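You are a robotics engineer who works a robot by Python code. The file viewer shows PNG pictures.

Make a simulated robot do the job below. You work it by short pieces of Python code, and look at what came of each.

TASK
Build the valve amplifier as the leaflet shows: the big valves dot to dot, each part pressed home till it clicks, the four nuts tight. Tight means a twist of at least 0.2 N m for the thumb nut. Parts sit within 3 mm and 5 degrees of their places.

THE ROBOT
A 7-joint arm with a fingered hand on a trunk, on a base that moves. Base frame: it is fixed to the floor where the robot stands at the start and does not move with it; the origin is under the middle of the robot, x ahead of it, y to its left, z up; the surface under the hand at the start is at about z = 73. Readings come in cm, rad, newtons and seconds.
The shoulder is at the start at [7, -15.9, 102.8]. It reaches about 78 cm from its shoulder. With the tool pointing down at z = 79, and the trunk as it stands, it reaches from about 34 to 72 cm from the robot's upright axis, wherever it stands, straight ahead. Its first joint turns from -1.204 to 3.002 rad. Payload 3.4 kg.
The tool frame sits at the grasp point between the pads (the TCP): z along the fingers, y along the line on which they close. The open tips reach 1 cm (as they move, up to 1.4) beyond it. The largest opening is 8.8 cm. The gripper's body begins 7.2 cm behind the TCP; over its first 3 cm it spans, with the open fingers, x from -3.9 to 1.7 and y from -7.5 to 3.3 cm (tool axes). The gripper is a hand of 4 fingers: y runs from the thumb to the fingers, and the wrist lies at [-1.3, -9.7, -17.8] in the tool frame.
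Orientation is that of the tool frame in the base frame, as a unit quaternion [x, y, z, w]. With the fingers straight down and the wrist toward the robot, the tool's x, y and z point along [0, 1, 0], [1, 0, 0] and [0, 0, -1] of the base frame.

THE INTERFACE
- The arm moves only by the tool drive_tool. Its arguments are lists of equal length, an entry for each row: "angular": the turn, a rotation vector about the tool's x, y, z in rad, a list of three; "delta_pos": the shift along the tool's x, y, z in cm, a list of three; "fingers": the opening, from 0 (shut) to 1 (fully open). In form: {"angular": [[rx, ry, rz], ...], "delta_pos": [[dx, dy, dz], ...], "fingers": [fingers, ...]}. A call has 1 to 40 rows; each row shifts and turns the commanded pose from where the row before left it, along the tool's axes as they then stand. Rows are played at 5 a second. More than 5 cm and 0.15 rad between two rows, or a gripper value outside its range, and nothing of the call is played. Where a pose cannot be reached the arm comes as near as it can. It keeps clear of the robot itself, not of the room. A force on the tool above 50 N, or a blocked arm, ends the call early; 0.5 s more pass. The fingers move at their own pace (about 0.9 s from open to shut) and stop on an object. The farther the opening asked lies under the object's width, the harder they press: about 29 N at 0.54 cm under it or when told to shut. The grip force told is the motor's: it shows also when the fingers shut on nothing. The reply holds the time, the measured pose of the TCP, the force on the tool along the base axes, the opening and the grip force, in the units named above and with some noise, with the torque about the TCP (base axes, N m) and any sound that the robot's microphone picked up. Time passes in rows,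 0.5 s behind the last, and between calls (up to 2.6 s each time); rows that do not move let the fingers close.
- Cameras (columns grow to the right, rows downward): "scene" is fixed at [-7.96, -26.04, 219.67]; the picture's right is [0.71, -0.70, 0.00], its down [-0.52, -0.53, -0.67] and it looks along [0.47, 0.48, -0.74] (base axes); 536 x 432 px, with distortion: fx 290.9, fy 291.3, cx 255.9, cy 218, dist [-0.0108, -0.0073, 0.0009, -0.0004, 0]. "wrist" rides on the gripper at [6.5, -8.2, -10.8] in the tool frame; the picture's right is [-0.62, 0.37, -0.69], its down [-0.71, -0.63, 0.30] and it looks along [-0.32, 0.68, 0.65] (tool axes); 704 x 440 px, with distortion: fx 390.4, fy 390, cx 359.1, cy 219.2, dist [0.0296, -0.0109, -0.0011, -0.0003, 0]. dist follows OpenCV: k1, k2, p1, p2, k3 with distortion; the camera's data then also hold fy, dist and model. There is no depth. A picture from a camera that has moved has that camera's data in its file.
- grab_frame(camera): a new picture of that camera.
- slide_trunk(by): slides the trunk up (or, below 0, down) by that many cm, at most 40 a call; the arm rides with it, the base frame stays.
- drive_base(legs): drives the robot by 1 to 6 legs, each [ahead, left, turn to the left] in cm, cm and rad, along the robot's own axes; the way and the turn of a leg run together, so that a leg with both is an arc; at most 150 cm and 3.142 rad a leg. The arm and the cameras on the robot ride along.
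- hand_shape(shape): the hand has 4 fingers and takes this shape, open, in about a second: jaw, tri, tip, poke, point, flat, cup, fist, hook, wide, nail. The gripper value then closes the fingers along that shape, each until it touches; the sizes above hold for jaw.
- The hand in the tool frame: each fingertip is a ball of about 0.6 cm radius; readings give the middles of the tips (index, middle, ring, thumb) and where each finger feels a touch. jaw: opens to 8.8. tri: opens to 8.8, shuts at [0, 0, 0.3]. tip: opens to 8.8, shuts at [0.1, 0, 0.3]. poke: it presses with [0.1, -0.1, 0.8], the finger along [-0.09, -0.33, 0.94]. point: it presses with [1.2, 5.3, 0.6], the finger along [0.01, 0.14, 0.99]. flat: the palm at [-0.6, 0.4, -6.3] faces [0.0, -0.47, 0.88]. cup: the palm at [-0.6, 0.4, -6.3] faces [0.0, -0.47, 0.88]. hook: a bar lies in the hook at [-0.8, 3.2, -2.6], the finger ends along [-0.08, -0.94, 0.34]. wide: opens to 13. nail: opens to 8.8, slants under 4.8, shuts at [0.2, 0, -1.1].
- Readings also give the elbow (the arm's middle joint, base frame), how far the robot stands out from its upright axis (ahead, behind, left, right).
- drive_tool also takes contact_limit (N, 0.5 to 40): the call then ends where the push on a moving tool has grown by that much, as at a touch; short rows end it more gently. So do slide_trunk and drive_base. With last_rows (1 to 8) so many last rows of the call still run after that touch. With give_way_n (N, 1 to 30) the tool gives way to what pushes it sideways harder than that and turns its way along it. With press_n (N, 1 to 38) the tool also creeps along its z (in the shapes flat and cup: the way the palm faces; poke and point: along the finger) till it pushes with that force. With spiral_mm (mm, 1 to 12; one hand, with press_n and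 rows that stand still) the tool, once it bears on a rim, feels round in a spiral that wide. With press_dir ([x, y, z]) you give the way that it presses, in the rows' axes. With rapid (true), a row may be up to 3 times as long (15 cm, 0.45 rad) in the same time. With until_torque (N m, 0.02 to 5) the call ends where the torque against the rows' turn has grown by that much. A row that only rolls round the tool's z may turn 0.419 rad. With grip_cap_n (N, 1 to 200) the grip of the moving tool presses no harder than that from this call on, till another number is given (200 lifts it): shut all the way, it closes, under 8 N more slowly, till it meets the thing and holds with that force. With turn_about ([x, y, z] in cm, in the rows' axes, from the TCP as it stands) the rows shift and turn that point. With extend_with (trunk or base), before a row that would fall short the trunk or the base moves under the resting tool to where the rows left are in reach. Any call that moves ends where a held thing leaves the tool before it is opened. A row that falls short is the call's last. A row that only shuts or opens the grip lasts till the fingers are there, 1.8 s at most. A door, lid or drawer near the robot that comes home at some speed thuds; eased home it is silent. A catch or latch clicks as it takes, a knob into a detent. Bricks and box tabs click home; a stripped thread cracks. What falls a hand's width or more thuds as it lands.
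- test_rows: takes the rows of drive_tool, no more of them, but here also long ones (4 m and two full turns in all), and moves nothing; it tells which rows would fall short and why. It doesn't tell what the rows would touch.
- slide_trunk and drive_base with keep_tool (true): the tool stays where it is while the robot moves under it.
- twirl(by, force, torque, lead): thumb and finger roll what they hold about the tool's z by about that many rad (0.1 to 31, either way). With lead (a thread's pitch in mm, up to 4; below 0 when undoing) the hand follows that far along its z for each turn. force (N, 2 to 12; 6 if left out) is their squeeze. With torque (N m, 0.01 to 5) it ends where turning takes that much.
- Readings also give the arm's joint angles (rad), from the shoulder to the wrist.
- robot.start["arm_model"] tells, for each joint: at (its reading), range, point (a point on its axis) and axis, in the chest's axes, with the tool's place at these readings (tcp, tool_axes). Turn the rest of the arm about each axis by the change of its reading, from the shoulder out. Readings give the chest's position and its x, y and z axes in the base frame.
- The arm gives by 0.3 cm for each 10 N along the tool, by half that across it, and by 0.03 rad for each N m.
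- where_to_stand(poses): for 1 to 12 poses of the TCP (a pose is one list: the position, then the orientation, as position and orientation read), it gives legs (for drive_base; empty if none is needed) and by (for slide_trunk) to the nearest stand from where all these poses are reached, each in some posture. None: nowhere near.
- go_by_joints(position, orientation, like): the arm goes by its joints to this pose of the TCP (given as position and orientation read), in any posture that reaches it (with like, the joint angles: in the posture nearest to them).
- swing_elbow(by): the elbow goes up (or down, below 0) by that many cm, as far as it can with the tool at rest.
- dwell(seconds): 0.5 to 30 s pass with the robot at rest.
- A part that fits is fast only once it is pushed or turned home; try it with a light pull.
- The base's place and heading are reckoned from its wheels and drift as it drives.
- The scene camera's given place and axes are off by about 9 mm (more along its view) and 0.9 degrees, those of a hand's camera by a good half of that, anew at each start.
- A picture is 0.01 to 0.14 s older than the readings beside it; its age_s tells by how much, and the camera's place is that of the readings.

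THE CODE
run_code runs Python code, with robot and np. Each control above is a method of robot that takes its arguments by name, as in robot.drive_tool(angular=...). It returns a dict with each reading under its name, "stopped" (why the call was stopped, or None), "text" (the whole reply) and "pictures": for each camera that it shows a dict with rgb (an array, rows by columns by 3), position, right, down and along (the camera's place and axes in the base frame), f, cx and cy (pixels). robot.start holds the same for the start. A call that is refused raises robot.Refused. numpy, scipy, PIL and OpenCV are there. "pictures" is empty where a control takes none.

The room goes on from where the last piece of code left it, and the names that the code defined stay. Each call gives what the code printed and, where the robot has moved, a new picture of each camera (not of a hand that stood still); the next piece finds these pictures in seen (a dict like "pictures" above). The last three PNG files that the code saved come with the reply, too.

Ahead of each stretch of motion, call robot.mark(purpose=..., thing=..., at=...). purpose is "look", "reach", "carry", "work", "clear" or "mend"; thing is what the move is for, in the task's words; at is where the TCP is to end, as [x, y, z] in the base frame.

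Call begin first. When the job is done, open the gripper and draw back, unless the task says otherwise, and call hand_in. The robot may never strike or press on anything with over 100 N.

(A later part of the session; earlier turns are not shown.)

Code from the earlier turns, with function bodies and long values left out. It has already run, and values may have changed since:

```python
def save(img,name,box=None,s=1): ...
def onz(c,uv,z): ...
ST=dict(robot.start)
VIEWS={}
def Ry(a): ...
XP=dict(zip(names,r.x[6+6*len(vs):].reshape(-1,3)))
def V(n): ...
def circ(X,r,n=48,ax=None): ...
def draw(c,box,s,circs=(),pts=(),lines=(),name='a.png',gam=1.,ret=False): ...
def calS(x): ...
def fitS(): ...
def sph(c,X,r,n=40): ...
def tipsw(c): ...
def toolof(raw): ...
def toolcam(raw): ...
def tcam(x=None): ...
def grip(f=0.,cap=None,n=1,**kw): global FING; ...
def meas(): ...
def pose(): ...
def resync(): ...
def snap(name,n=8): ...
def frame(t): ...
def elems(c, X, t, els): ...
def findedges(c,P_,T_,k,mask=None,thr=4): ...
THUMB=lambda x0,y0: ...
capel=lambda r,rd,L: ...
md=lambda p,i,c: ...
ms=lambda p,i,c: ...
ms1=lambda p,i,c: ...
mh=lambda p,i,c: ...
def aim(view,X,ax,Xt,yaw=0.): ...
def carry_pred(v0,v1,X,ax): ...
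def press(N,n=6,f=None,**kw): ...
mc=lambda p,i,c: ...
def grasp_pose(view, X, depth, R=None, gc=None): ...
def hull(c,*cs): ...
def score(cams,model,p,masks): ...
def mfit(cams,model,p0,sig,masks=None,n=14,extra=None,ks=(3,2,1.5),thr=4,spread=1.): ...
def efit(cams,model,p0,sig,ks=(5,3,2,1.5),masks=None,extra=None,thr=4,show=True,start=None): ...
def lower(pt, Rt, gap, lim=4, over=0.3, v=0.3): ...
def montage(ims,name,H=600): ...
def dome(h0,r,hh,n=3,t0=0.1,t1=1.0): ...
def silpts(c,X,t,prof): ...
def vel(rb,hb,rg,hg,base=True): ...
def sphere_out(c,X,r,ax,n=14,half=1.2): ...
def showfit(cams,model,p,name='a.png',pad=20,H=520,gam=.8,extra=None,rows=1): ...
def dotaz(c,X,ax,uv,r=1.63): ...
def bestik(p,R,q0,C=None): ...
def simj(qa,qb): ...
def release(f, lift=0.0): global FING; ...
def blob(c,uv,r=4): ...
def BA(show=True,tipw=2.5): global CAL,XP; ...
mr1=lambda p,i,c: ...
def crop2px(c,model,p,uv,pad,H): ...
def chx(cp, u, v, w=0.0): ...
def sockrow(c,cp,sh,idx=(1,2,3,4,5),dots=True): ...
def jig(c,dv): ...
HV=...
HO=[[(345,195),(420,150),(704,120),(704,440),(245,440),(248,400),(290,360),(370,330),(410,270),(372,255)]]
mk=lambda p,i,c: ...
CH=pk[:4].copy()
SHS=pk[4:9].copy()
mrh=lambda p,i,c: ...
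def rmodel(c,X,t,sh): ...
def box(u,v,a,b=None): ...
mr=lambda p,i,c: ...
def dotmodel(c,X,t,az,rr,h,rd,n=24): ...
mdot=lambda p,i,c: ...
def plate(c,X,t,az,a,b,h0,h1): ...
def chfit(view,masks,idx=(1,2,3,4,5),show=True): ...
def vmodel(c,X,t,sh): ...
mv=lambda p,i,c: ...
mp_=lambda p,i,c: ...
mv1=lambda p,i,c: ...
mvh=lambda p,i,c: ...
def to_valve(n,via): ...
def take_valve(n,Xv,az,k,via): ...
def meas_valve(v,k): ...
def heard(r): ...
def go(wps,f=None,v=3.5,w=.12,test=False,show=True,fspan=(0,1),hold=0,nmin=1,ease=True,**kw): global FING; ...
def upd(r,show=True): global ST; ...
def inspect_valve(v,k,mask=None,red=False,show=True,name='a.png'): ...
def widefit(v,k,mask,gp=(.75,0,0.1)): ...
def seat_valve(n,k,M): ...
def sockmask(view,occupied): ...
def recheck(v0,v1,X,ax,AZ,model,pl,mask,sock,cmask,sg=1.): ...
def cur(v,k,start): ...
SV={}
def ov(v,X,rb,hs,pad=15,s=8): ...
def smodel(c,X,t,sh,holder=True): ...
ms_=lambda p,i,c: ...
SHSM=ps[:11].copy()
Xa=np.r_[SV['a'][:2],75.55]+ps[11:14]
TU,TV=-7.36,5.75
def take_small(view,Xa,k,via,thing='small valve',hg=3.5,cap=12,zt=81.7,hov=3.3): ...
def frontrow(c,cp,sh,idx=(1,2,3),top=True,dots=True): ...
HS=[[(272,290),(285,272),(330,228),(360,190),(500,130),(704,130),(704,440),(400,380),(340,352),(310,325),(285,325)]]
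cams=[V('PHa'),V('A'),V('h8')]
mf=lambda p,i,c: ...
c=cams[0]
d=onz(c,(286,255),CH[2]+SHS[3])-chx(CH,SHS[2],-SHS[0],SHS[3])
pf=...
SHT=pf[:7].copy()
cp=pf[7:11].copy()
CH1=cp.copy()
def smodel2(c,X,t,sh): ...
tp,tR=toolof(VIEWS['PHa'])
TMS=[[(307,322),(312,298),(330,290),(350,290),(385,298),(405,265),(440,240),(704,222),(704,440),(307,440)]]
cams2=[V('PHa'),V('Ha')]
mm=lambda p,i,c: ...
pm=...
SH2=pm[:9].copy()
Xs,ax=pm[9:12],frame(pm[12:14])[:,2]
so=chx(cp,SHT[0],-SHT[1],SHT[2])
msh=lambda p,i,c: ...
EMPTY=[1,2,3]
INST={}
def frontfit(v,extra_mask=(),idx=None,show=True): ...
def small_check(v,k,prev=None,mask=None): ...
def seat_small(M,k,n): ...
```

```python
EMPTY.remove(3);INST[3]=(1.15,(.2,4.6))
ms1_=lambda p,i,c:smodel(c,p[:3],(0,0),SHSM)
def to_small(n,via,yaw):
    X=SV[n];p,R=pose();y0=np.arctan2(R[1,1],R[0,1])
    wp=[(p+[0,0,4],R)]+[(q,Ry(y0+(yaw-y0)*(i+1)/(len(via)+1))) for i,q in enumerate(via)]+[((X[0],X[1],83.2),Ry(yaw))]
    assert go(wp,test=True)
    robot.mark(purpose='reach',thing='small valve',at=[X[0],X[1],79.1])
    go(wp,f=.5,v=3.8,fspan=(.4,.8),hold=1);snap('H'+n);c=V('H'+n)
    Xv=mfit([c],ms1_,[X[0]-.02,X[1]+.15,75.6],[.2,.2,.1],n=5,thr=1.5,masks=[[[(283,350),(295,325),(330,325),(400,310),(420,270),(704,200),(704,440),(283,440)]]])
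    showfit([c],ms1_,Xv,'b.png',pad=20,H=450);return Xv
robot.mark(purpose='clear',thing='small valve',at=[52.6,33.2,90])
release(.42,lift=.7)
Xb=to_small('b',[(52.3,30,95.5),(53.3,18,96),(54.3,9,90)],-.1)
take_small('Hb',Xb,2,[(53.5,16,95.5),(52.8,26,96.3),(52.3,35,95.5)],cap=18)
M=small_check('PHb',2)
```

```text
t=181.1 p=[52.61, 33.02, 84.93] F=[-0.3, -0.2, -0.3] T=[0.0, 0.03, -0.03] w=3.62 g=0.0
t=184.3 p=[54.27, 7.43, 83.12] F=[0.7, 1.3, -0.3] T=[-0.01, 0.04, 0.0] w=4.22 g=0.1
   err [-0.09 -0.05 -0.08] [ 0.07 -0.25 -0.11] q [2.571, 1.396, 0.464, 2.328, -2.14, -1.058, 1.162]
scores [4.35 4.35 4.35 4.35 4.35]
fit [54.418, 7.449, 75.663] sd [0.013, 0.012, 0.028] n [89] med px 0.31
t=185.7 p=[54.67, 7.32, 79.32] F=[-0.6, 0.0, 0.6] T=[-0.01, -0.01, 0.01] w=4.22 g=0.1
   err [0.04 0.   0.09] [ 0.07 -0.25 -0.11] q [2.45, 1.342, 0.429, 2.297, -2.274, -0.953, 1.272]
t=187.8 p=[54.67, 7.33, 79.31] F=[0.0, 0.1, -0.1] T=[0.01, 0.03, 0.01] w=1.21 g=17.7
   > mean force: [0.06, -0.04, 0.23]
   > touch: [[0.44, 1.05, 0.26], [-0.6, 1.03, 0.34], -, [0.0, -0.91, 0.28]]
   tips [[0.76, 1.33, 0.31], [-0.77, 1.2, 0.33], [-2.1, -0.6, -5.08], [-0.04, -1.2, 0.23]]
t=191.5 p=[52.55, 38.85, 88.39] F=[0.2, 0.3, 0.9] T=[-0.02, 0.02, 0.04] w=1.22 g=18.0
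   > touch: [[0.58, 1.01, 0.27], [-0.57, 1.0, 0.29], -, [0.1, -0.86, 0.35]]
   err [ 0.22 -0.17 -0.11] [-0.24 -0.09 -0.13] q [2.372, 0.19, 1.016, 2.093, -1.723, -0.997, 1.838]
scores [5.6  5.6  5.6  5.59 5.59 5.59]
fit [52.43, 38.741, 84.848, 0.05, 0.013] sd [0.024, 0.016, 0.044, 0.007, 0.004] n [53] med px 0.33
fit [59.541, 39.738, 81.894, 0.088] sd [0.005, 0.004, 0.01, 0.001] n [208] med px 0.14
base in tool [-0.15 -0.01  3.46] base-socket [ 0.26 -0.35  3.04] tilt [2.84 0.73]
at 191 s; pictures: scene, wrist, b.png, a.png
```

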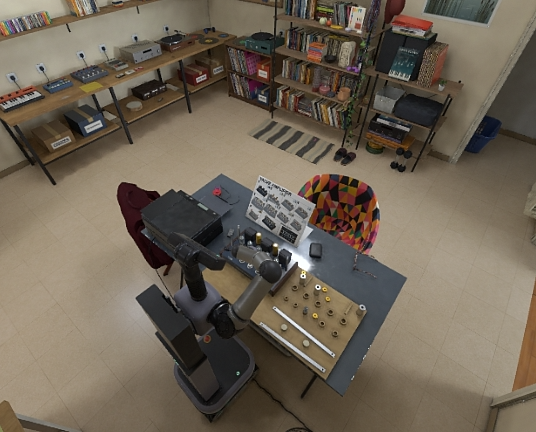

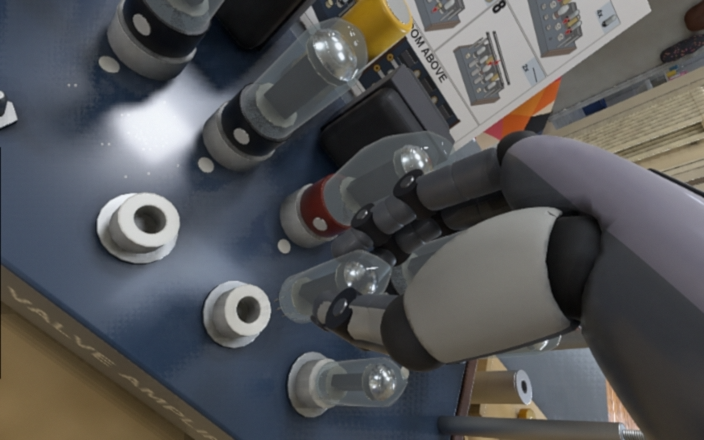

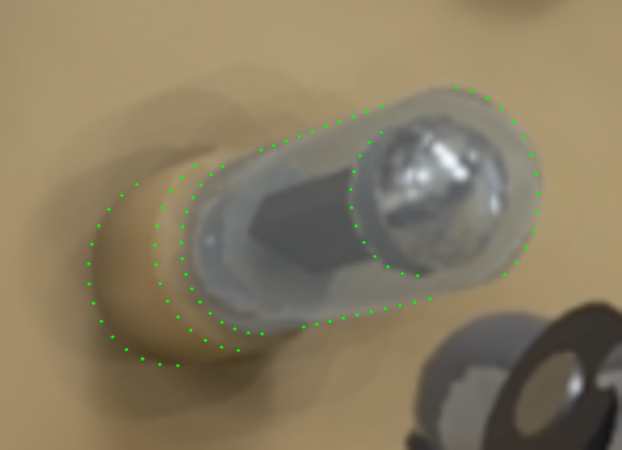

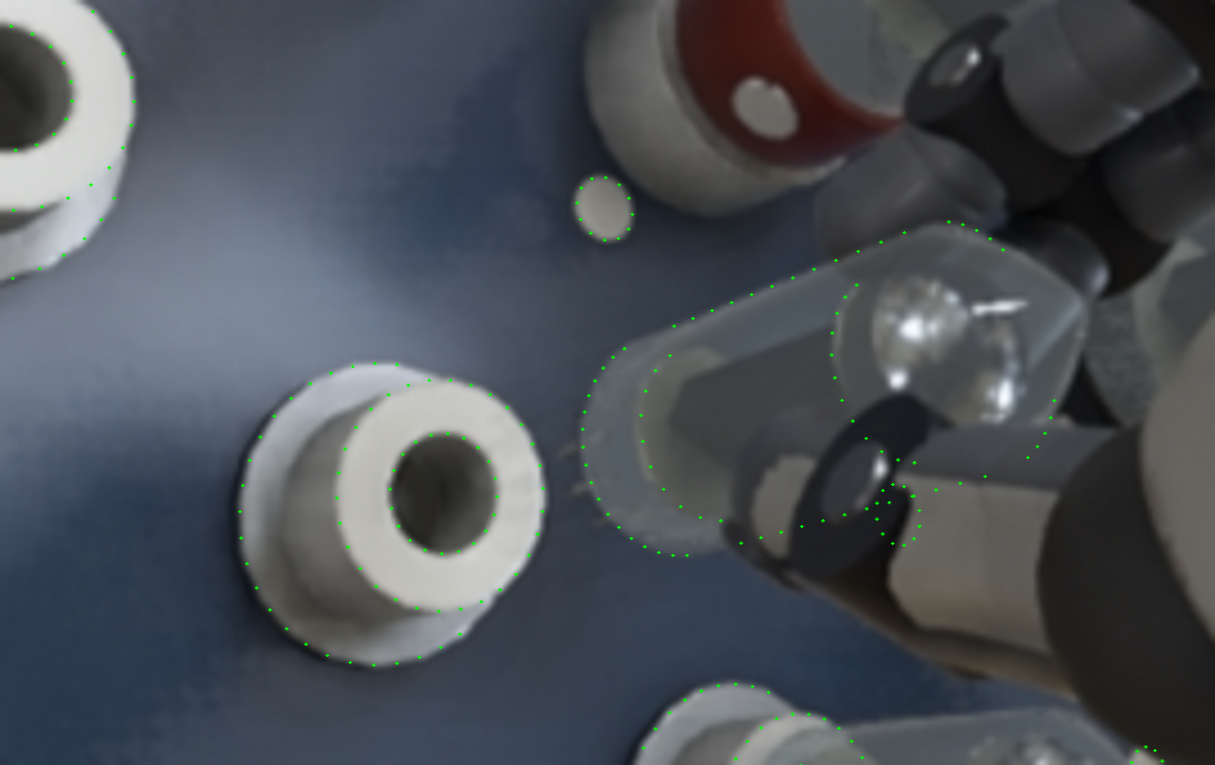

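```python
def seat_small(M,k,n):
    v,X,ax,so=M
    pt,Rt=aim(v,X,ax,so+[0,0,1.55]);go([(pt,Rt)],v=.7,w=.04,nmin=3,hold=1);snap('Q'+n)
    v,X,ax,so=M=small_check('Q'+n,k,M);assert np.linalg.norm((X-so)[:2])<.45
    pt,Rt=aim(v,X,ax,so+[0,0,1.2]);robot.mark(purpose='work',thing='small valve',at=(pt-[0,0,1.3]).tolist())
    rem=lower(pt,Rt,1.2,lim=4,over=.6,v=.3);h=heard(ST)
    if not h and rem<.55: press(17,7);h=heard(ST)
    snap('R'+n);small_check('R'+n,k,M);return h
h=seat_small(M,2,'b')
```

```text
t=193.1 p=[51.88, 39.36, 86.96] F=[0.6, 0.6, 0.1] T=[0.0, -0.01, -0.04] w=1.22 g=17.6
   > touch: [[0.5, 1.07, 0.3], [-0.61, 0.99, 0.36], -, [0.0, -0.82, 0.34]]
   err [-0.02  0.03 -0.04] [ 0.05 -0.05 -0.13] q [2.363, 0.15, 0.993, 2.14, -1.84, -0.995, 1.984]
scores [5.78 5.76 5.76 5.76]
fit [52.155, 39.305, 83.466, 0.006, -0.009] sd [0.018, 0.012, 0.027, 0.006, 0.004] n [54] med px 0.35
fit [59.64, 39.759, 81.923, 0.085] sd [0.006, 0.004, 0.009, 0.001] n [185] med px 0.15
base in tool [-0.12 -0.04  3.46] base-socket [-0.11  0.18  1.63] tilt [ 0.36 -0.54]
t=195.0 p=[52.09, 39.26, 85.68] F=[-0.2, 0.6, -0.4] T=[0.0, -0.04, -0.02] w=1.08 g=17.9
   > touch: [[0.62, 0.86, 0.35], [-0.61, 1.0, 0.39], -, [-0.12, -0.94, 0.28]]
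   > stopped in row 7: the force on the tool changed by as much as was asked
   err [0.1  0.08 0.91] [-0.29  0.03 -0.15] q [2.346, 0.122, 0.972, 2.136, -1.871, -0.995, 2.012]
   (resynced)
   left to seat 0.35
t=196.6 p=[52.11, 39.3, 85.21] F=[-0.5, -0.7, 15.7] T=[-0.03, 0.02, -0.02] w=1.19 g=18.2
   > mean force: [0.18, -0.62, 9.36]
   > touch: [[0.55, 0.78, 0.29], [-0.71, 0.95, 0.42], -, [-0.1, -0.9, 0.21]]
   > heard: snap
scores [5.31 5.31 5.31 5.31]
fit [52.378, 39.02, 81.785, -0.001, 0.01] sd [0.018, 0.012, 0.025, 0.005, 0.003] n [54] med px 0.28
fit [59.675, 39.709, 82.048, 0.087] sd [0.006, 0.004, 0.009, 0.001] n [151] med px 0.16
base in tool [-0.25  0.02  3.41] base-socket [ 0.07 -0.05 -0.17] tilt [-0.08  0.58]
at 197 s; pictures: scene, wrist, a.png
```

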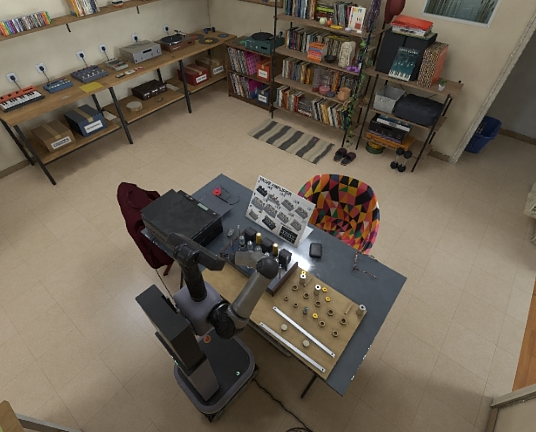

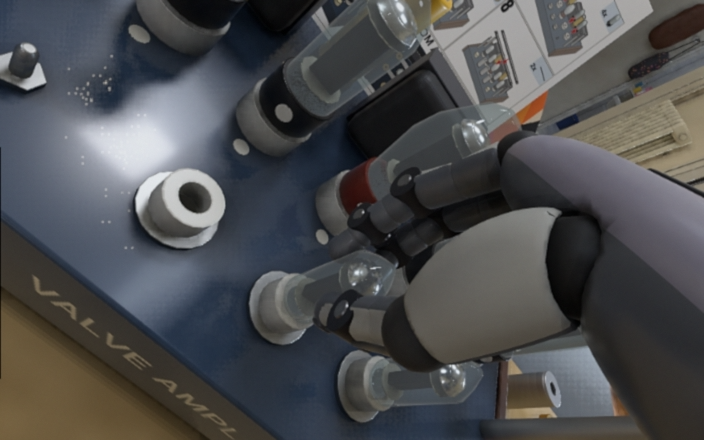

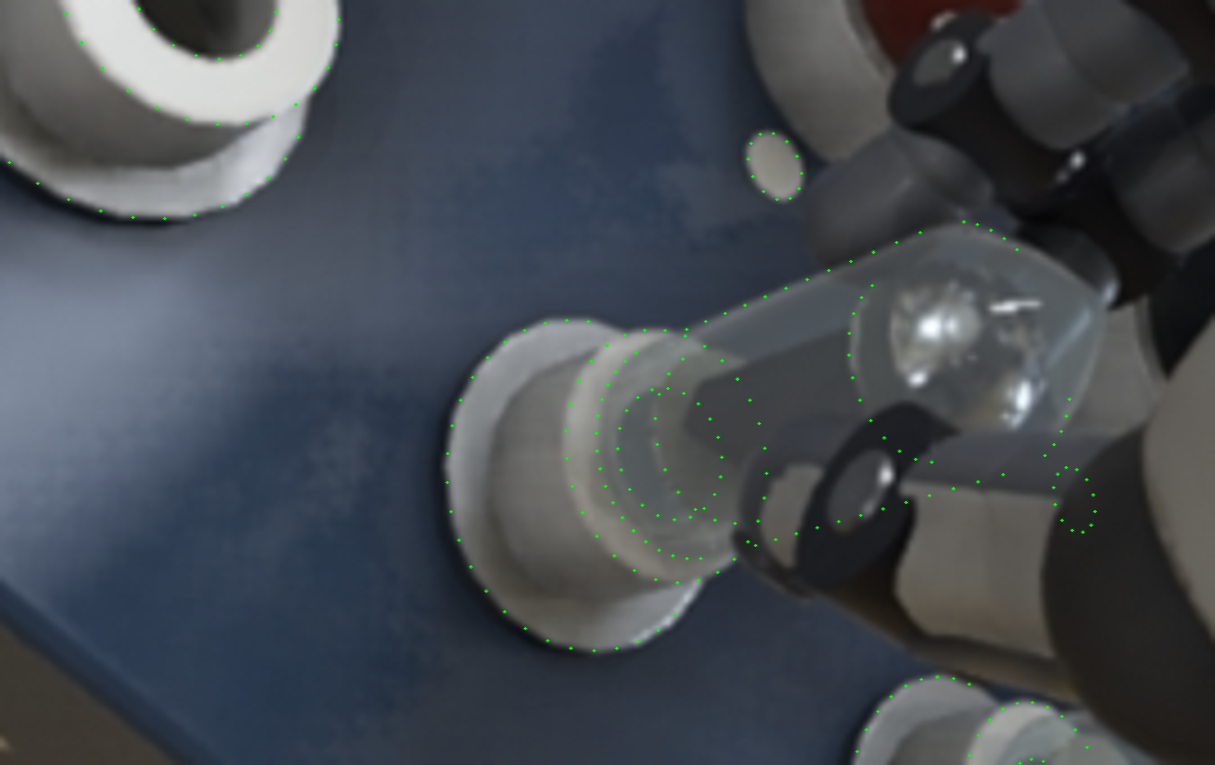

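```python
assert h;EMPTY.remove(2);INST[2]=(1.15,(.2,4.6))
robot.mark(purpose='clear',thing='small valve',at=[52.2,39.2,90])
release(.42,lift=.8)
Xc=to_small('c',[(52.2,34,95.5),(53.3,18,96),(54.8,4,90)],-.15)
take_small('Hc',Xc,1,[(53.8,14,95.5),(52.8,26,96.3),(51.9,40,95.5)],cap=18)
M=small_check('PHc',1)
```

```text
t=198.3 p=[52.01, 39.21, 85.16] F=[0.1, -0.2, -0.6] T=[-0.02, -0.02, -0.01] w=3.66 g=0.1
t=202.6 p=[55.15, 1.35, 82.89] F=[0.0, 0.4, -0.5] T=[0.0, 0.0, 0.01] w=4.36 g=0.1
   err [ 0.18 -0.05 -0.31] [0.25 0.06 0.08] q [2.555, 1.62, 0.543, 2.208, -2.11, -1.114, 0.883]
scores [4.41 4.41 4.41 4.41 4.41]
fit [55.091, 1.453, 75.735] sd [0.012, 0.012, 0.028] n [88] med px 0.32
t=203.9 p=[54.85, 1.5, 79.5] F=[-0.2, -0.8, -0.8] T=[-0.02, 0.0, 0.04] w=4.36 g=0.2
   err [-0.07  0.02 -0.07] [ 0.32 -0.02  0.08] q [2.496, 1.606, 0.475, 2.203, -2.21, -1.019, 0.953]
t=206.2 p=[54.84, 1.51, 79.49] F=[-0.2, -0.3, 0.0] T=[0.01, 0.01, 0.01] w=1.2 g=17.9
   > mean force: [0.19, -0.15, 0.1]
   > touch: [[0.54, 0.93, 0.34], [-0.49, 0.9, 0.41], -, [-0.05, -1.03, 0.23]]
   tips [[0.7, 1.14, 0.26], [-0.69, 1.2, 0.3], [-2.07, -0.64, -5.15], [0.0, -1.39, 0.17]]
t=210.8 p=[51.76, 44.91, 88.17] F=[0.6, -1.1, -0.3] T=[0.04, 0.02, -0.01] w=1.2 g=17.8
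   > touch: [[0.51, 0.88, 0.34], [-0.55, 0.89, 0.25], -, [-0.02, -1.01, 0.19]]
   err [-0.06  0.16 -0.33] [0.31 0.34 0.27] q [2.307, 0.016, 1.101, 1.93, -1.669, -1.047, 1.854]
scores [5.63 5.63 5.63 5.63 5.63 5.63]
fit [51.874, 44.823, 84.579, -0.01, -0.011] sd [0.025, 0.017, 0.049, 0.007, 0.004] n [51] med px 0.3
fit [59.596, 39.659, 81.881, 0.087] sd [0.007, 0.008, 0.013, 0.001] n [134] med px 0.14
base in tool [-0.07  0.04  3.47] base-socket [0.15 0.04 2.79] tilt [-0.59 -0.6 ]
at 211 s; pictures: scene, wrist, b.png, a.png
```

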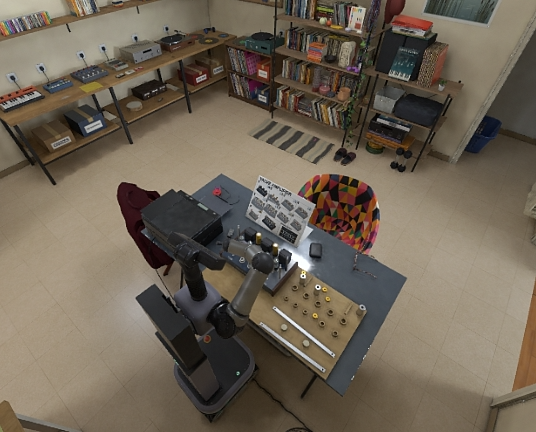

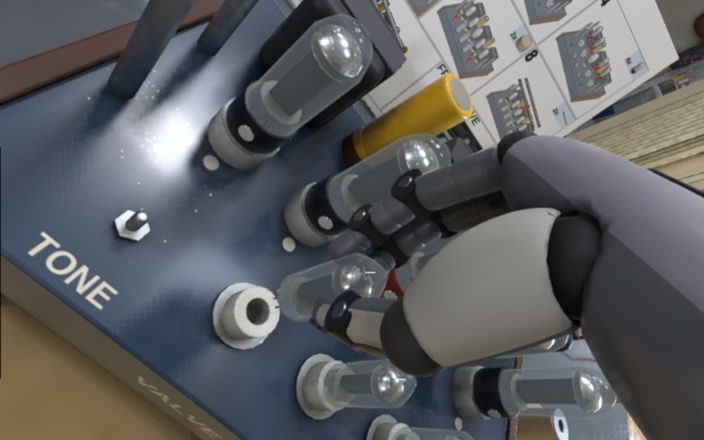

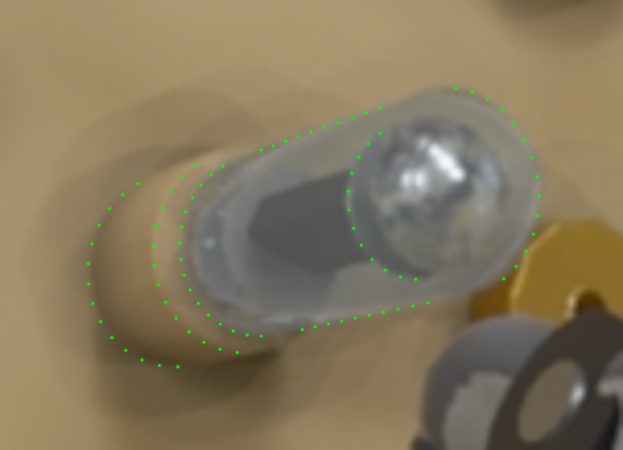

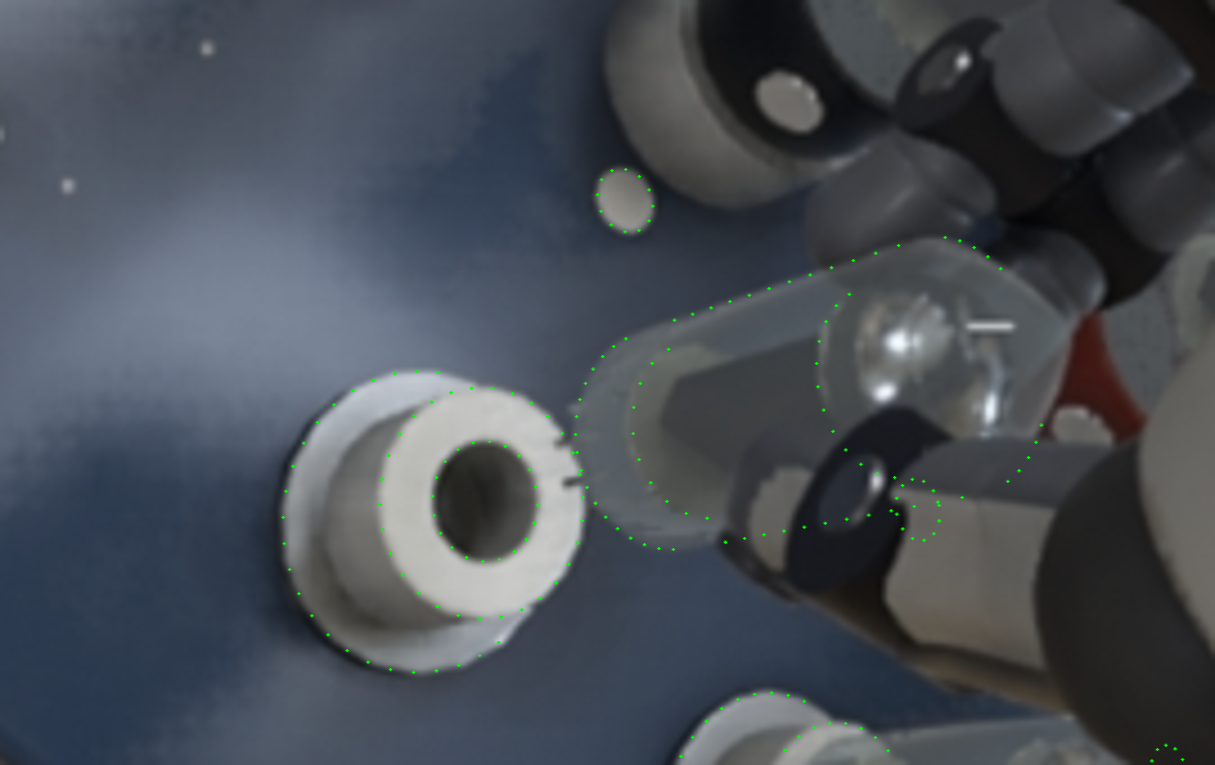

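```python
h=seat_small(M,1,'c')
def canmodel(c,X,t,sh,n=1):
    r,ri,L=sh
    return elems(c,X,t,[('c',0,r,'full',36),('c',0,ri,'full',16),('s',-L+.5,r,-.5,r,12),('c',-L,r,(-1.3,1.3),18)])
items=[('Hv3','can2'),('D','can3'),('B','can1'),('Ha','can1'),('E','can3')];cams=[V(v) for v,n in items]
mcn=lambda p,i,c:canmodel(c,XP[items[i][1]]+p[3+3*i:6+3*i],(0,0),p[:3])
pcn=efit(cams,mcn,[1.42,.55,6.7]+[0]*15,[.06,.05,.3]+[.15]*15,ks=(5,4,3,2,1.5),thr=1.5);showfit(cams,mcn,pcn,'c.png',pad=10,H=380)
```

```text
t=211.8 p=[51.69, 44.73, 87.21] F=[-0.5, -0.6, -0.1] T=[-0.02, -0.01, 0.02] w=1.2 g=18.0
   > touch: [[0.45, 0.78, 0.32], [-0.54, 0.86, 0.32], -, [-0.07, -1.02, 0.19]]
   err [-0.02 -0.02 -0.05] [0.09 0.04 0.27] q [2.295, 0.0, 1.086, 1.927, -1.676, -1.042, 1.861]
scores [5.61 5.61 5.61 5.61]
fit [51.797, 44.735, 83.693, -0.005, 0.002] sd [0.016, 0.012, 0.028, 0.005, 0.004] n [50] med px 0.27
fit [59.584, 39.75, 81.866, 0.087] sd [0.007, 0.007, 0.012, 0.001] n [127] med px 0.16
base in tool [-0.08  0.03  3.46] base-socket [ 0.09 -0.14  1.92] tilt [-0.3  0.1]
t=213.8 p=[51.77, 44.82, 85.95] F=[-0.3, 1.1, -0.9] T=[0.01, -0.04, 0.01] w=1.2 g=18.7
   > touch: [[0.51, 0.79, 0.32], [-0.64, 0.89, 0.41], -, [-0.14, -0.99, 0.21]]
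   > stopped in row 7: the force on the tool changed by as much as was asked
   err [ 0.13 -0.06  1.2 ] [-0.02 -0.1   0.19] q [2.265, -0.012, 1.073, 1.93, -1.714, -1.04, 1.892]
   (resynced)
   left to seat 0.66
scores [5.5  5.49 5.47 5.47]
fit [51.721, 44.924, 82.296, 0.003, -0.017] sd [0.017, 0.012, 0.029, 0.006, 0.004] n [49] med px 0.32
fit [59.609, 39.822, 81.93, 0.087] sd [0.007, 0.007, 0.011, 0.001] n [99] med px 0.15
base in tool [0.   0.   3.47] base-socket [-0.01 -0.02  0.45] tilt [ 0.15 -0.99]
fit [1.483, 0.559, 6.861, 0.04, -0.051, 0.103, 0.014, -0.005, -0.034, -0.05, -0.025, 0.019, 0.038, 0.032, 0.019, -0.006, -0.022, 0.012] sd [0.004, 0.005, 0.016, 0.015, 0.013, 0.04, 0.047, 0.042, 0.038, 0.044, 0.028, 0.065, 0.051, 0.014, 0.03, 0.043, 0.029, 0.038] n [92, 93, 91, 94, 80] med px 0.21
at 214 s; pictures: scene, wrist, a.png
```

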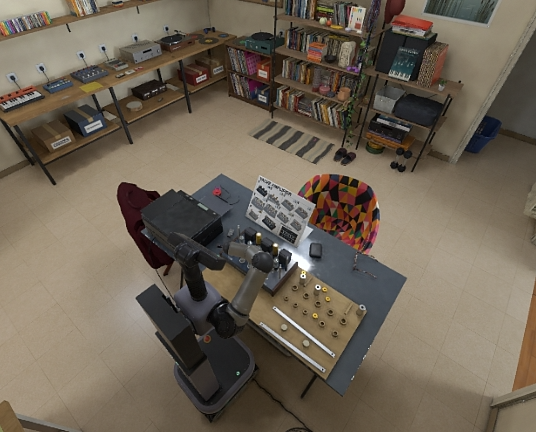

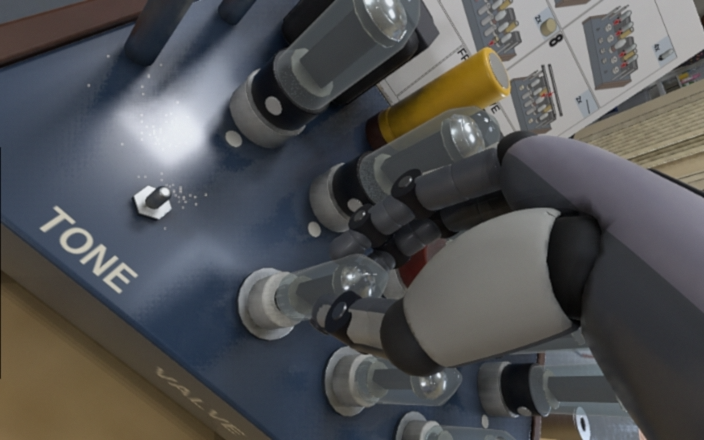

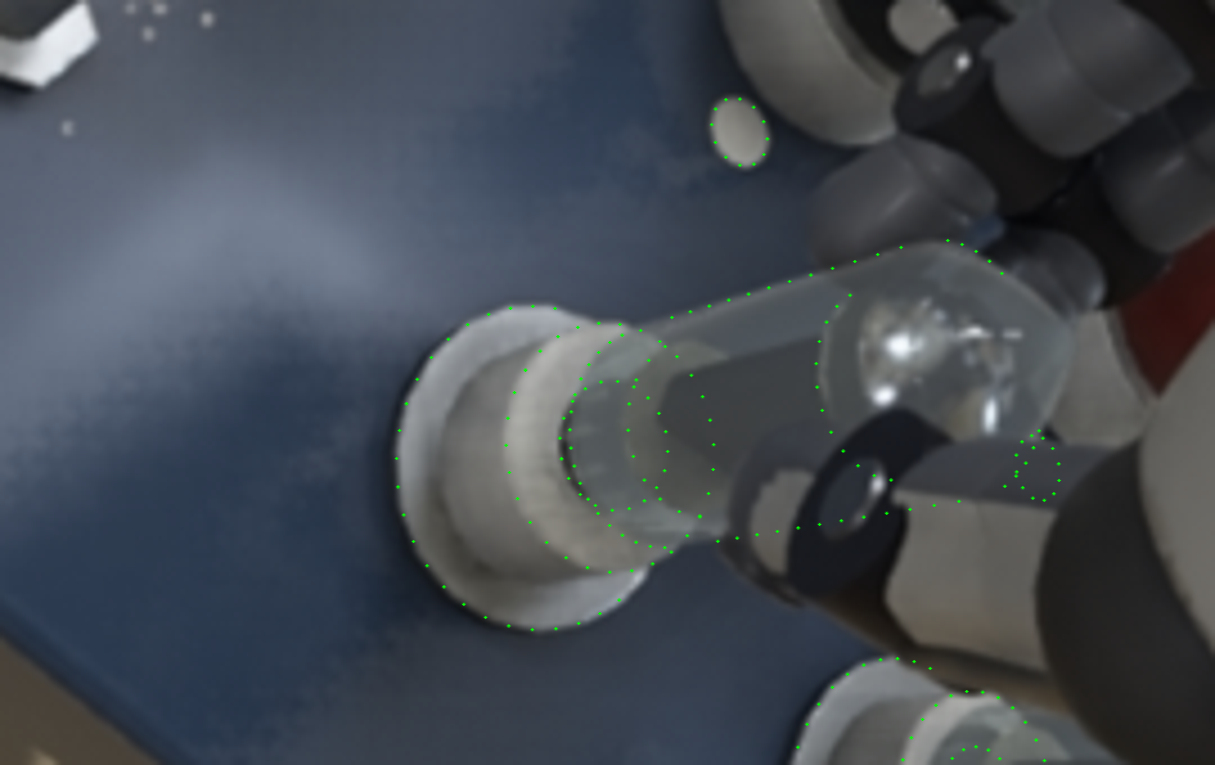

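```python
press(17,7);h=heard(ST);snap('Rc2');M=small_check('Rc2',1)
```

```text
t=215.4 p=[51.64, 45.02, 85.24] F=[-0.5, 1.3, 16.3] T=[-0.04, -0.01, 0.06] w=1.26 g=17.9
   > mean force: [-0.77, 0.47, 9.65]
   > touch: [[0.41, 0.77, 0.3], [-0.6, 0.92, 0.52], -, [-0.05, -1.0, 0.22]]
   > heard: snap
scores [5.32 5.31 5.29 5.28 5.24 4.79]
fit [51.824, 44.812, 81.794, 0.003, 0.004] sd [0.025, 0.017, 0.047, 0.007, 0.004] n [52] med px 0.28
fit [59.702, 39.705, 81.941, 0.086] sd [0.007, 0.008, 0.011, 0.001] n [93] med px 0.18
base in tool [-0.14 -0.    3.39] base-socket [-0.01 -0.02 -0.06] tilt [0.2  0.22]
at 215 s; pictures: scene, wrist, a.png
```

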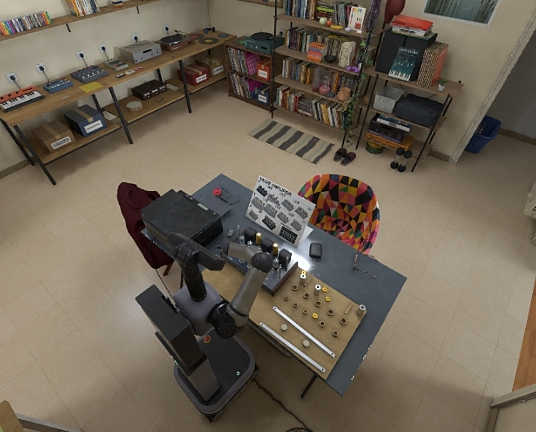

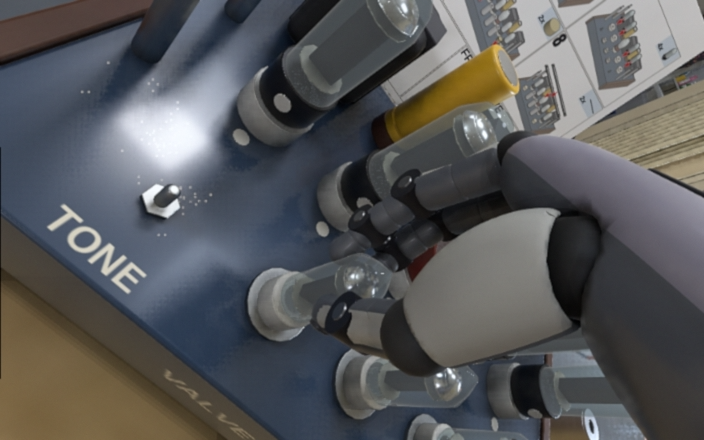

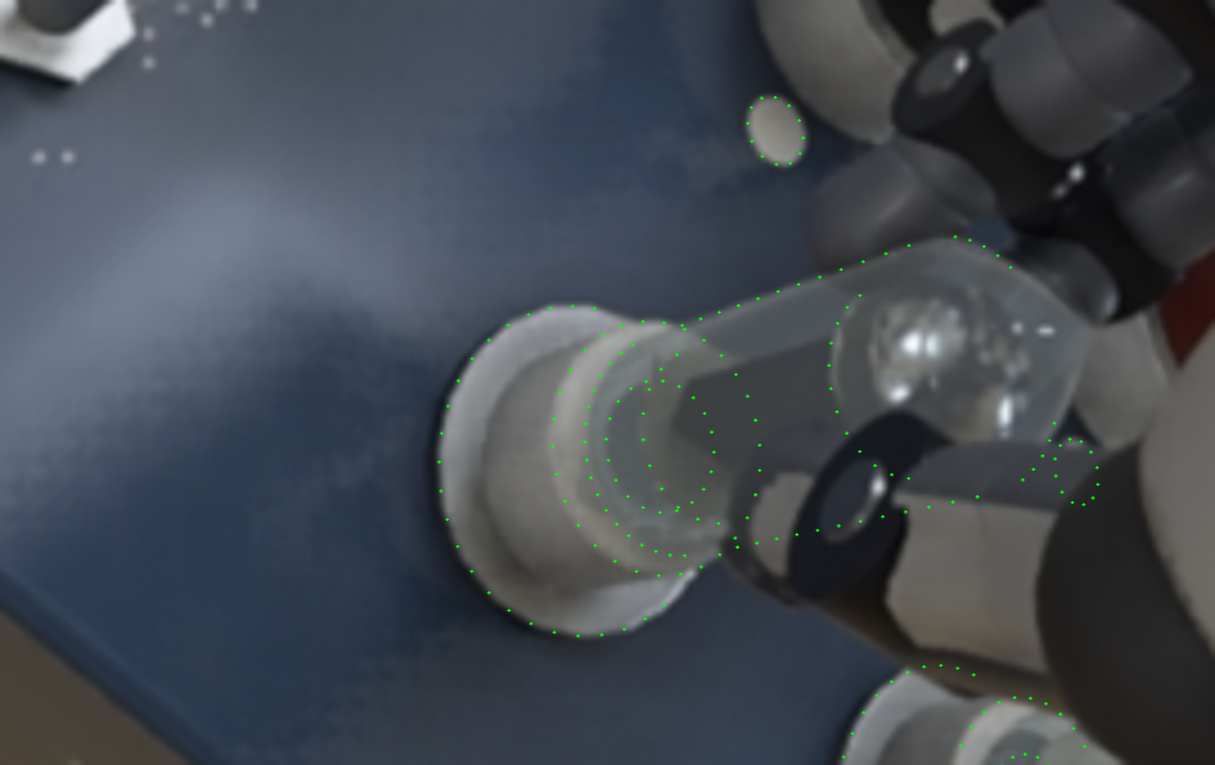

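View /workdir/runs/start0/c.png

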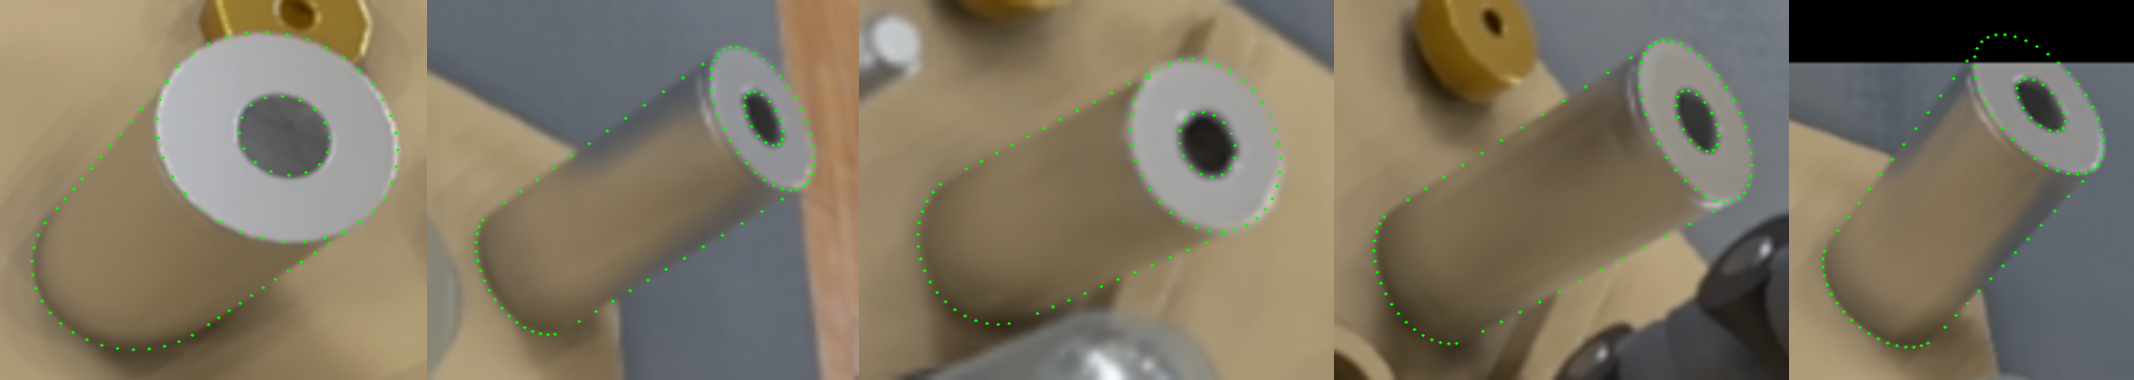

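```python
assert h;EMPTY.remove(1);INST[1]=(1.15,(.2,4.6))
SHC=pcn[:3].copy()
mc1=lambda p,i,c:canmodel(c,p[:3],(0,0),SHC)
mch=lambda p,i,c:canmodel(c,p[:3],p[3:5],SHC)
OPM=[[(278,350),(292,328),(330,325),(400,310),(420,270),(704,200),(704,440),(278,440)]]
def to_can(n,via,yaw,lift=4):
    X=XP[n];p,R=pose();y0=np.arctan2(R[1,1],R[0,1])
    wp=[(p+[0,0,lift],R)]+[(q,Ry(y0+(yaw-y0)*min(1,(i+1)/(len(via)-.5)))) for i,q in enumerate(via)]+[((X[0],X[1],83.8),Ry(yaw))]
    assert go(wp,test=True)
    robot.mark(purpose='reach',thing='screening can',at=[X[0],X[1],79.4])
    go(wp,f=.6,v=3.8,fspan=(.45,.85),hold=1);snap('H'+n);c=V('H'+n)
    Xv=mfit([c],mc1,X,[.25,.25,.1],n=5,thr=1.5,masks=[OPM])
    showfit([c],mc1,Xv,'b.png',pad=20,H=450);return Xv
robot.mark(purpose='clear',thing='small valve',at=[51.7,45,90])
release(.42,lift=.8)
Xn=to_can('can1',[(52,40,95.5),(58,24,98.5),(66,14.5,96),(67.8,13.7,90)],.55)
```

```text
t=216.9 p=[51.69, 44.85, 85.18] F=[-0.6, -0.1, 0.4] T=[-0.02, -0.03, -0.01] w=3.67 g=0.0
t=220.7 p=[68.06, 13.32, 83.91] F=[0.4, -0.1, -0.2] T=[-0.02, 0.0, -0.03] w=5.15 g=0.0
   err [ 0.27 -0.35  0.11] [0.32 0.34 0.08] q [1.976, 0.951, 0.993, 1.625, -1.374, -0.681, 0.051]
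scores [5.6 5.6 5.6 5.6 5.6]
fit [67.787, 13.693, 80.846] sd [0.014, 0.004, 0.021] n [93] med px 0.22
at 221 s; pictures: scene, wrist, b.png
```

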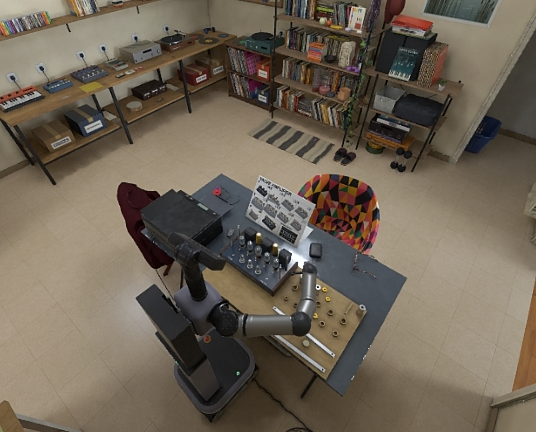

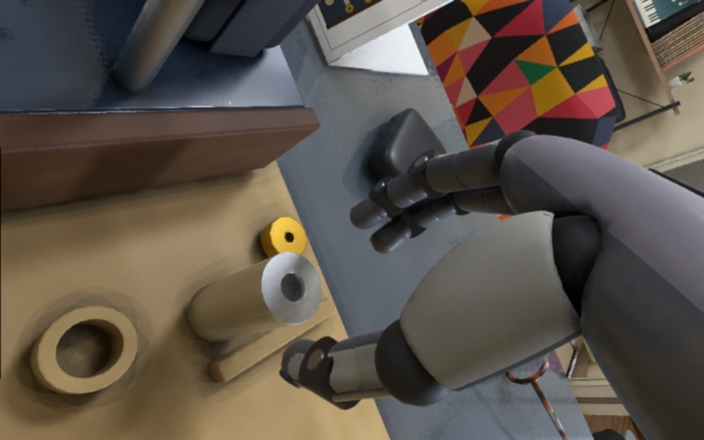

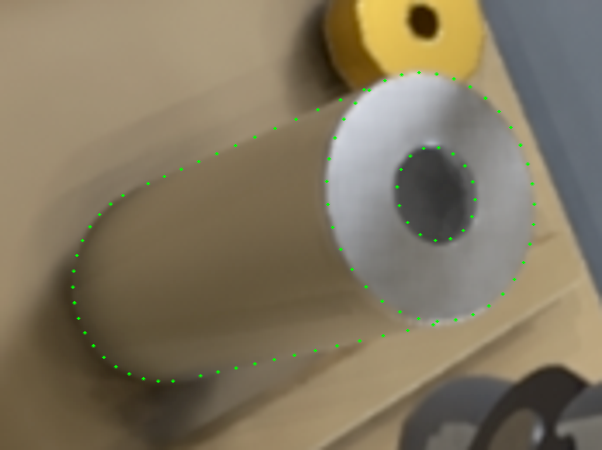

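```python
def take_can(n,Xn,k,via):
    pt,Rt=grasp_pose('H'+n,Xn,1.5,gc=np.array([-.03,-.12]))
    go([(pt+[0,0,3],Rt),(pt,Rt)],v=1.7,w=.1);r=grip(0,18);snap('g'+n)
    assert r['width']>1.2
    p,R=pose();y0=np.arctan2(R[1,1],R[0,1]);y1=.09;S=chx(CH1,SHT[0],(2-k)*SHT[1])
    wp=[(p+[0,0,2.5],R),(p+[0,0,13],R)]+[(q,Ry(y0+(y1-y0)*(i+1)/len(via))) for i,q in enumerate(via)]+[((S[0],S[1],97),Ry(y1)),((S[0],S[1],93.3),Ry(y1))]
    assert go(wp,test=True)
    robot.mark(purpose='carry',thing='screening can',at=[S[0],S[1],86])
    go(wp,v=3.6,hold=1);snap('P'+n)
take_can('can1',Xn,3,[(65,15,100),(58,23,101),(53.5,31,100)])
save(VIEWS['Pcan1']['rgb'],'a.png',(110,180,430,400),4.5)
```

```text
t=222.0 p=[67.87, 14.2, 79.07] F=[0.4, 0.3, -0.1] T=[0.03, -0.03, -0.03] w=5.15 g=0.1
   err [ 0.13 -0.02 -0.17] [ 0.32  0.34 -0.08] q [1.902, 0.911, 0.934, 1.62, -1.438, -0.555, 0.108]
t=223.9 p=[67.85, 14.2, 79.04] F=[0.9, 0.3, 1.0] T=[0.02, -0.02, -0.01] w=2.13 g=18.2
   > mean force: [0.17, 0.02, -0.04]
   > touch: [[0.73, 1.26, 0.35], [-0.55, 1.46, 0.25], -, [0.09, -1.35, 0.16]]
   tips [[0.62, 1.68, 0.36], [-0.64, 1.75, 0.35], [-2.1, -0.53, -5.03], [-0.05, -1.78, 0.2]]
t=227.6 p=[52.78, 33.15, 93.58] F=[-1.5, 0.7, -0.5] T=[0.0, -0.01, -0.03] w=1.92 g=17.9
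   > touch: [[0.76, 1.19, 0.26], [-0.58, 1.17, 0.32], -, [-0.01, -1.32, 0.32]]
   err [-0.01 -0.26  0.28] [0.08 0.08 0.11] q [2.459, 0.461, 1.04, 2.183, -1.634, -1.051, 1.609]
at 228 s; pictures: scene, wrist, a.png
```

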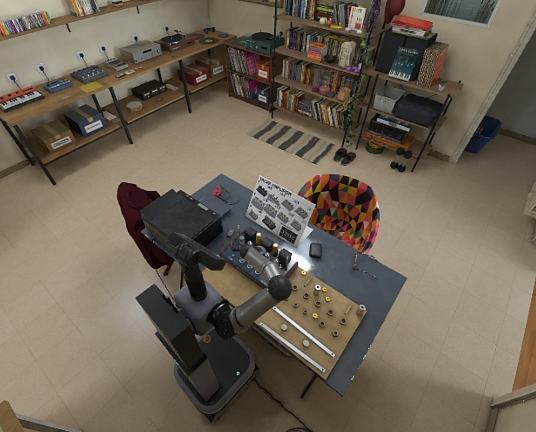

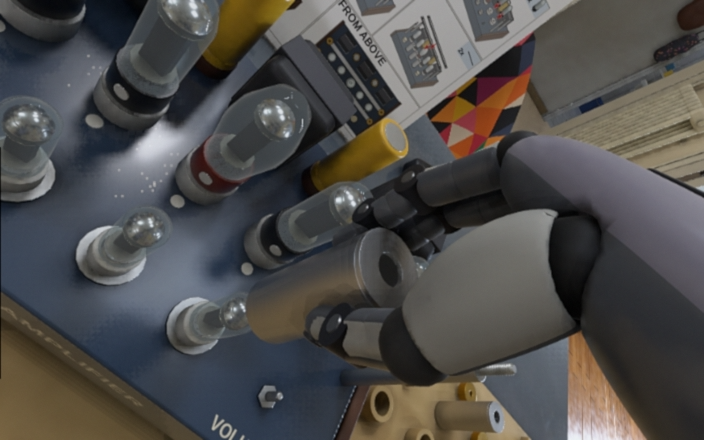

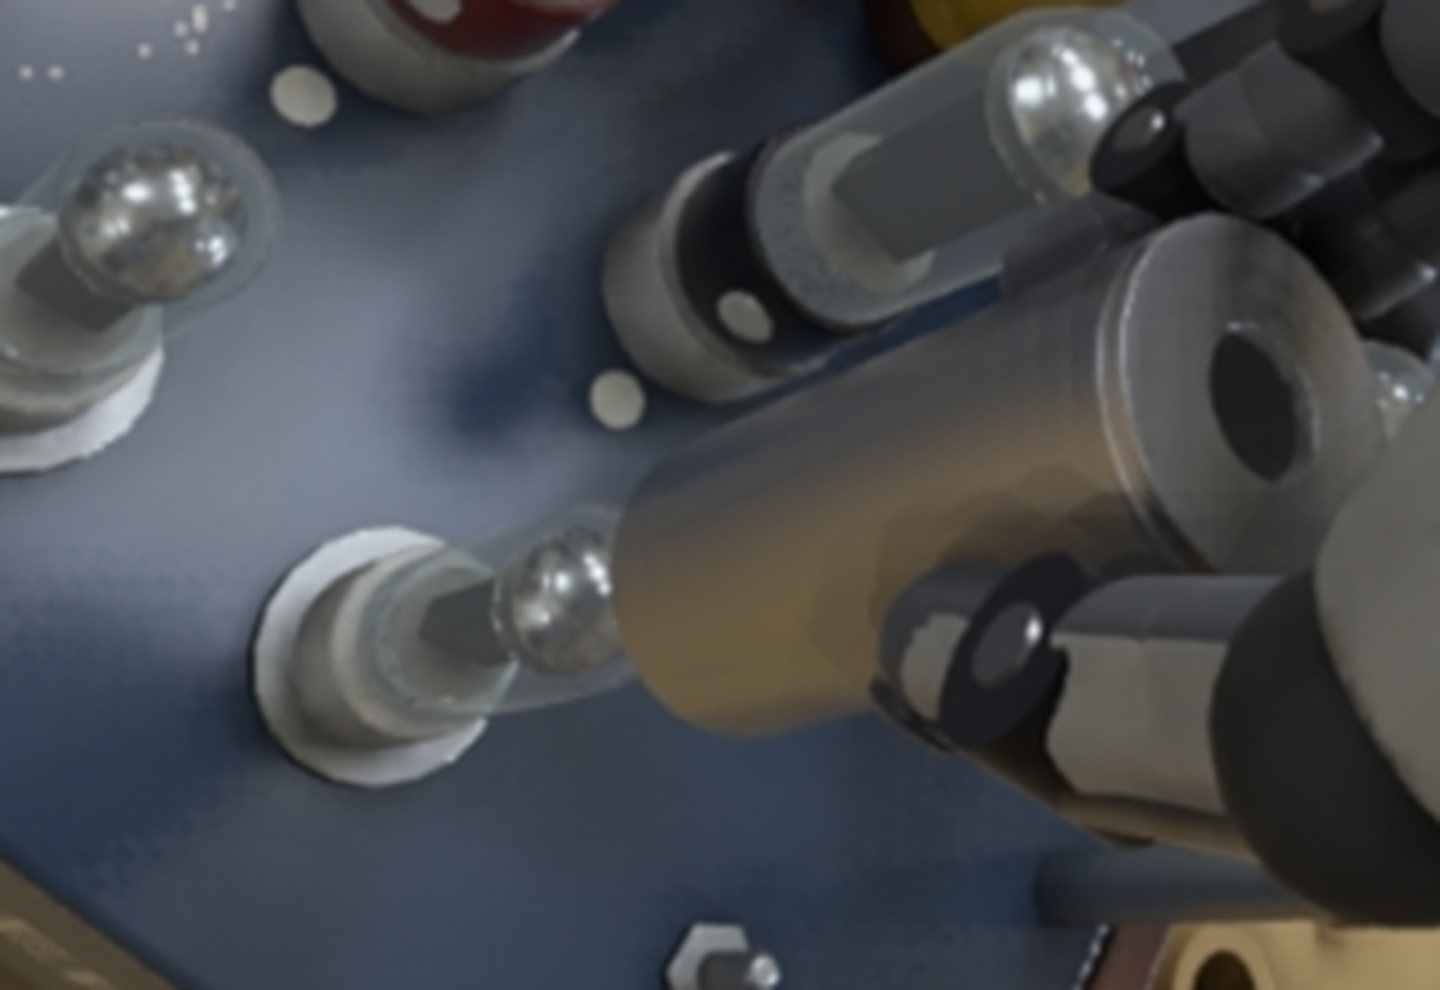

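```python
HC=[[(242,295),(255,280),(330,235),(360,190),(500,130),(704,130),(704,440),(400,385),(340,360),(300,345),(258,348),(242,325)]]
def canmodel2(c,X,t,sh):
    r,ri,L=sh
    return elems(c,X,t,[('c',0,r-.03,(.9,2*np.pi-.9),26),('c',0,ri,(-1.5,1.5),8),('s',-L+.4,r,-.6,r,14),('c',-L,r,(-1.4,1.4),22)])
mch=lambda p,i,c:canmodel2(c,p[:3],p[3:5],SHC)
def can_check(v,k,prev=None):
    global HS
    c=V(v);tp,tR=toolof(VIEWS[v]);mask=[[(300,330),(305,308),(335,298),(385,303),(405,275),(440,240),(704,222),(704,440),(300,440)]]
    if prev is None: p=mfit([c],mch,[*(tp+tR@[0,-.1,-1.65]),0,0],[.2,.2,.15,.04,.04],n=8,masks=[mask],thr=1.5)
    else:
        X1,a=carry_pred(prev[0],v,prev[1]+prev[2]*SHC[2],prev[2]);p=mfit([c],mch,[*X1,*(a[:2]/a[2])],[.06,.06,.04,.015,.015],n=4,masks=[mask],thr=1.5)
    ax=frame(p[3:5])[:,2];B=p[:3]-SHC[2]*ax
    cp=frontfit(v,[hull(c,circ(B,1.56),circ(p[:3],1.56))]+HC[:0]);so=chx(cp,SHT[0],(2-k)*SHT[1],SHT[6])
    print('grip in tool',tR.T@(p[:3]-1.8*ax-tp),'bottom-flange',B-so,'tilt',p[3:5]*57.3)
    draw(c,(140,200,440,380),4.2,[mch(p,0,c)[0],frontrow(c,cp,SHT,[])[0]])
    return v,B,ax,so
M=can_check('Pcan1',3)
```

```text
scores [5.74 5.74 5.74 4.61 4.51 4.39]
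fit [52.804, 33.274, 95.4, 0.022, 0.033] sd [0.032, 0.014, 0.027, 0.003, 0.002] n [61] med px 0.21
fit [59.609, 39.77, 81.884, 0.088] sd [0.007, 0.005, 0.018, 0.001] n [98] med px 0.13
grip in tool [-0.05 -0.02 -0.21] bottom-flange [-0.1  -0.3   7.97] tilt [1.28 1.89]
at 228 s; pictures: a.png
```

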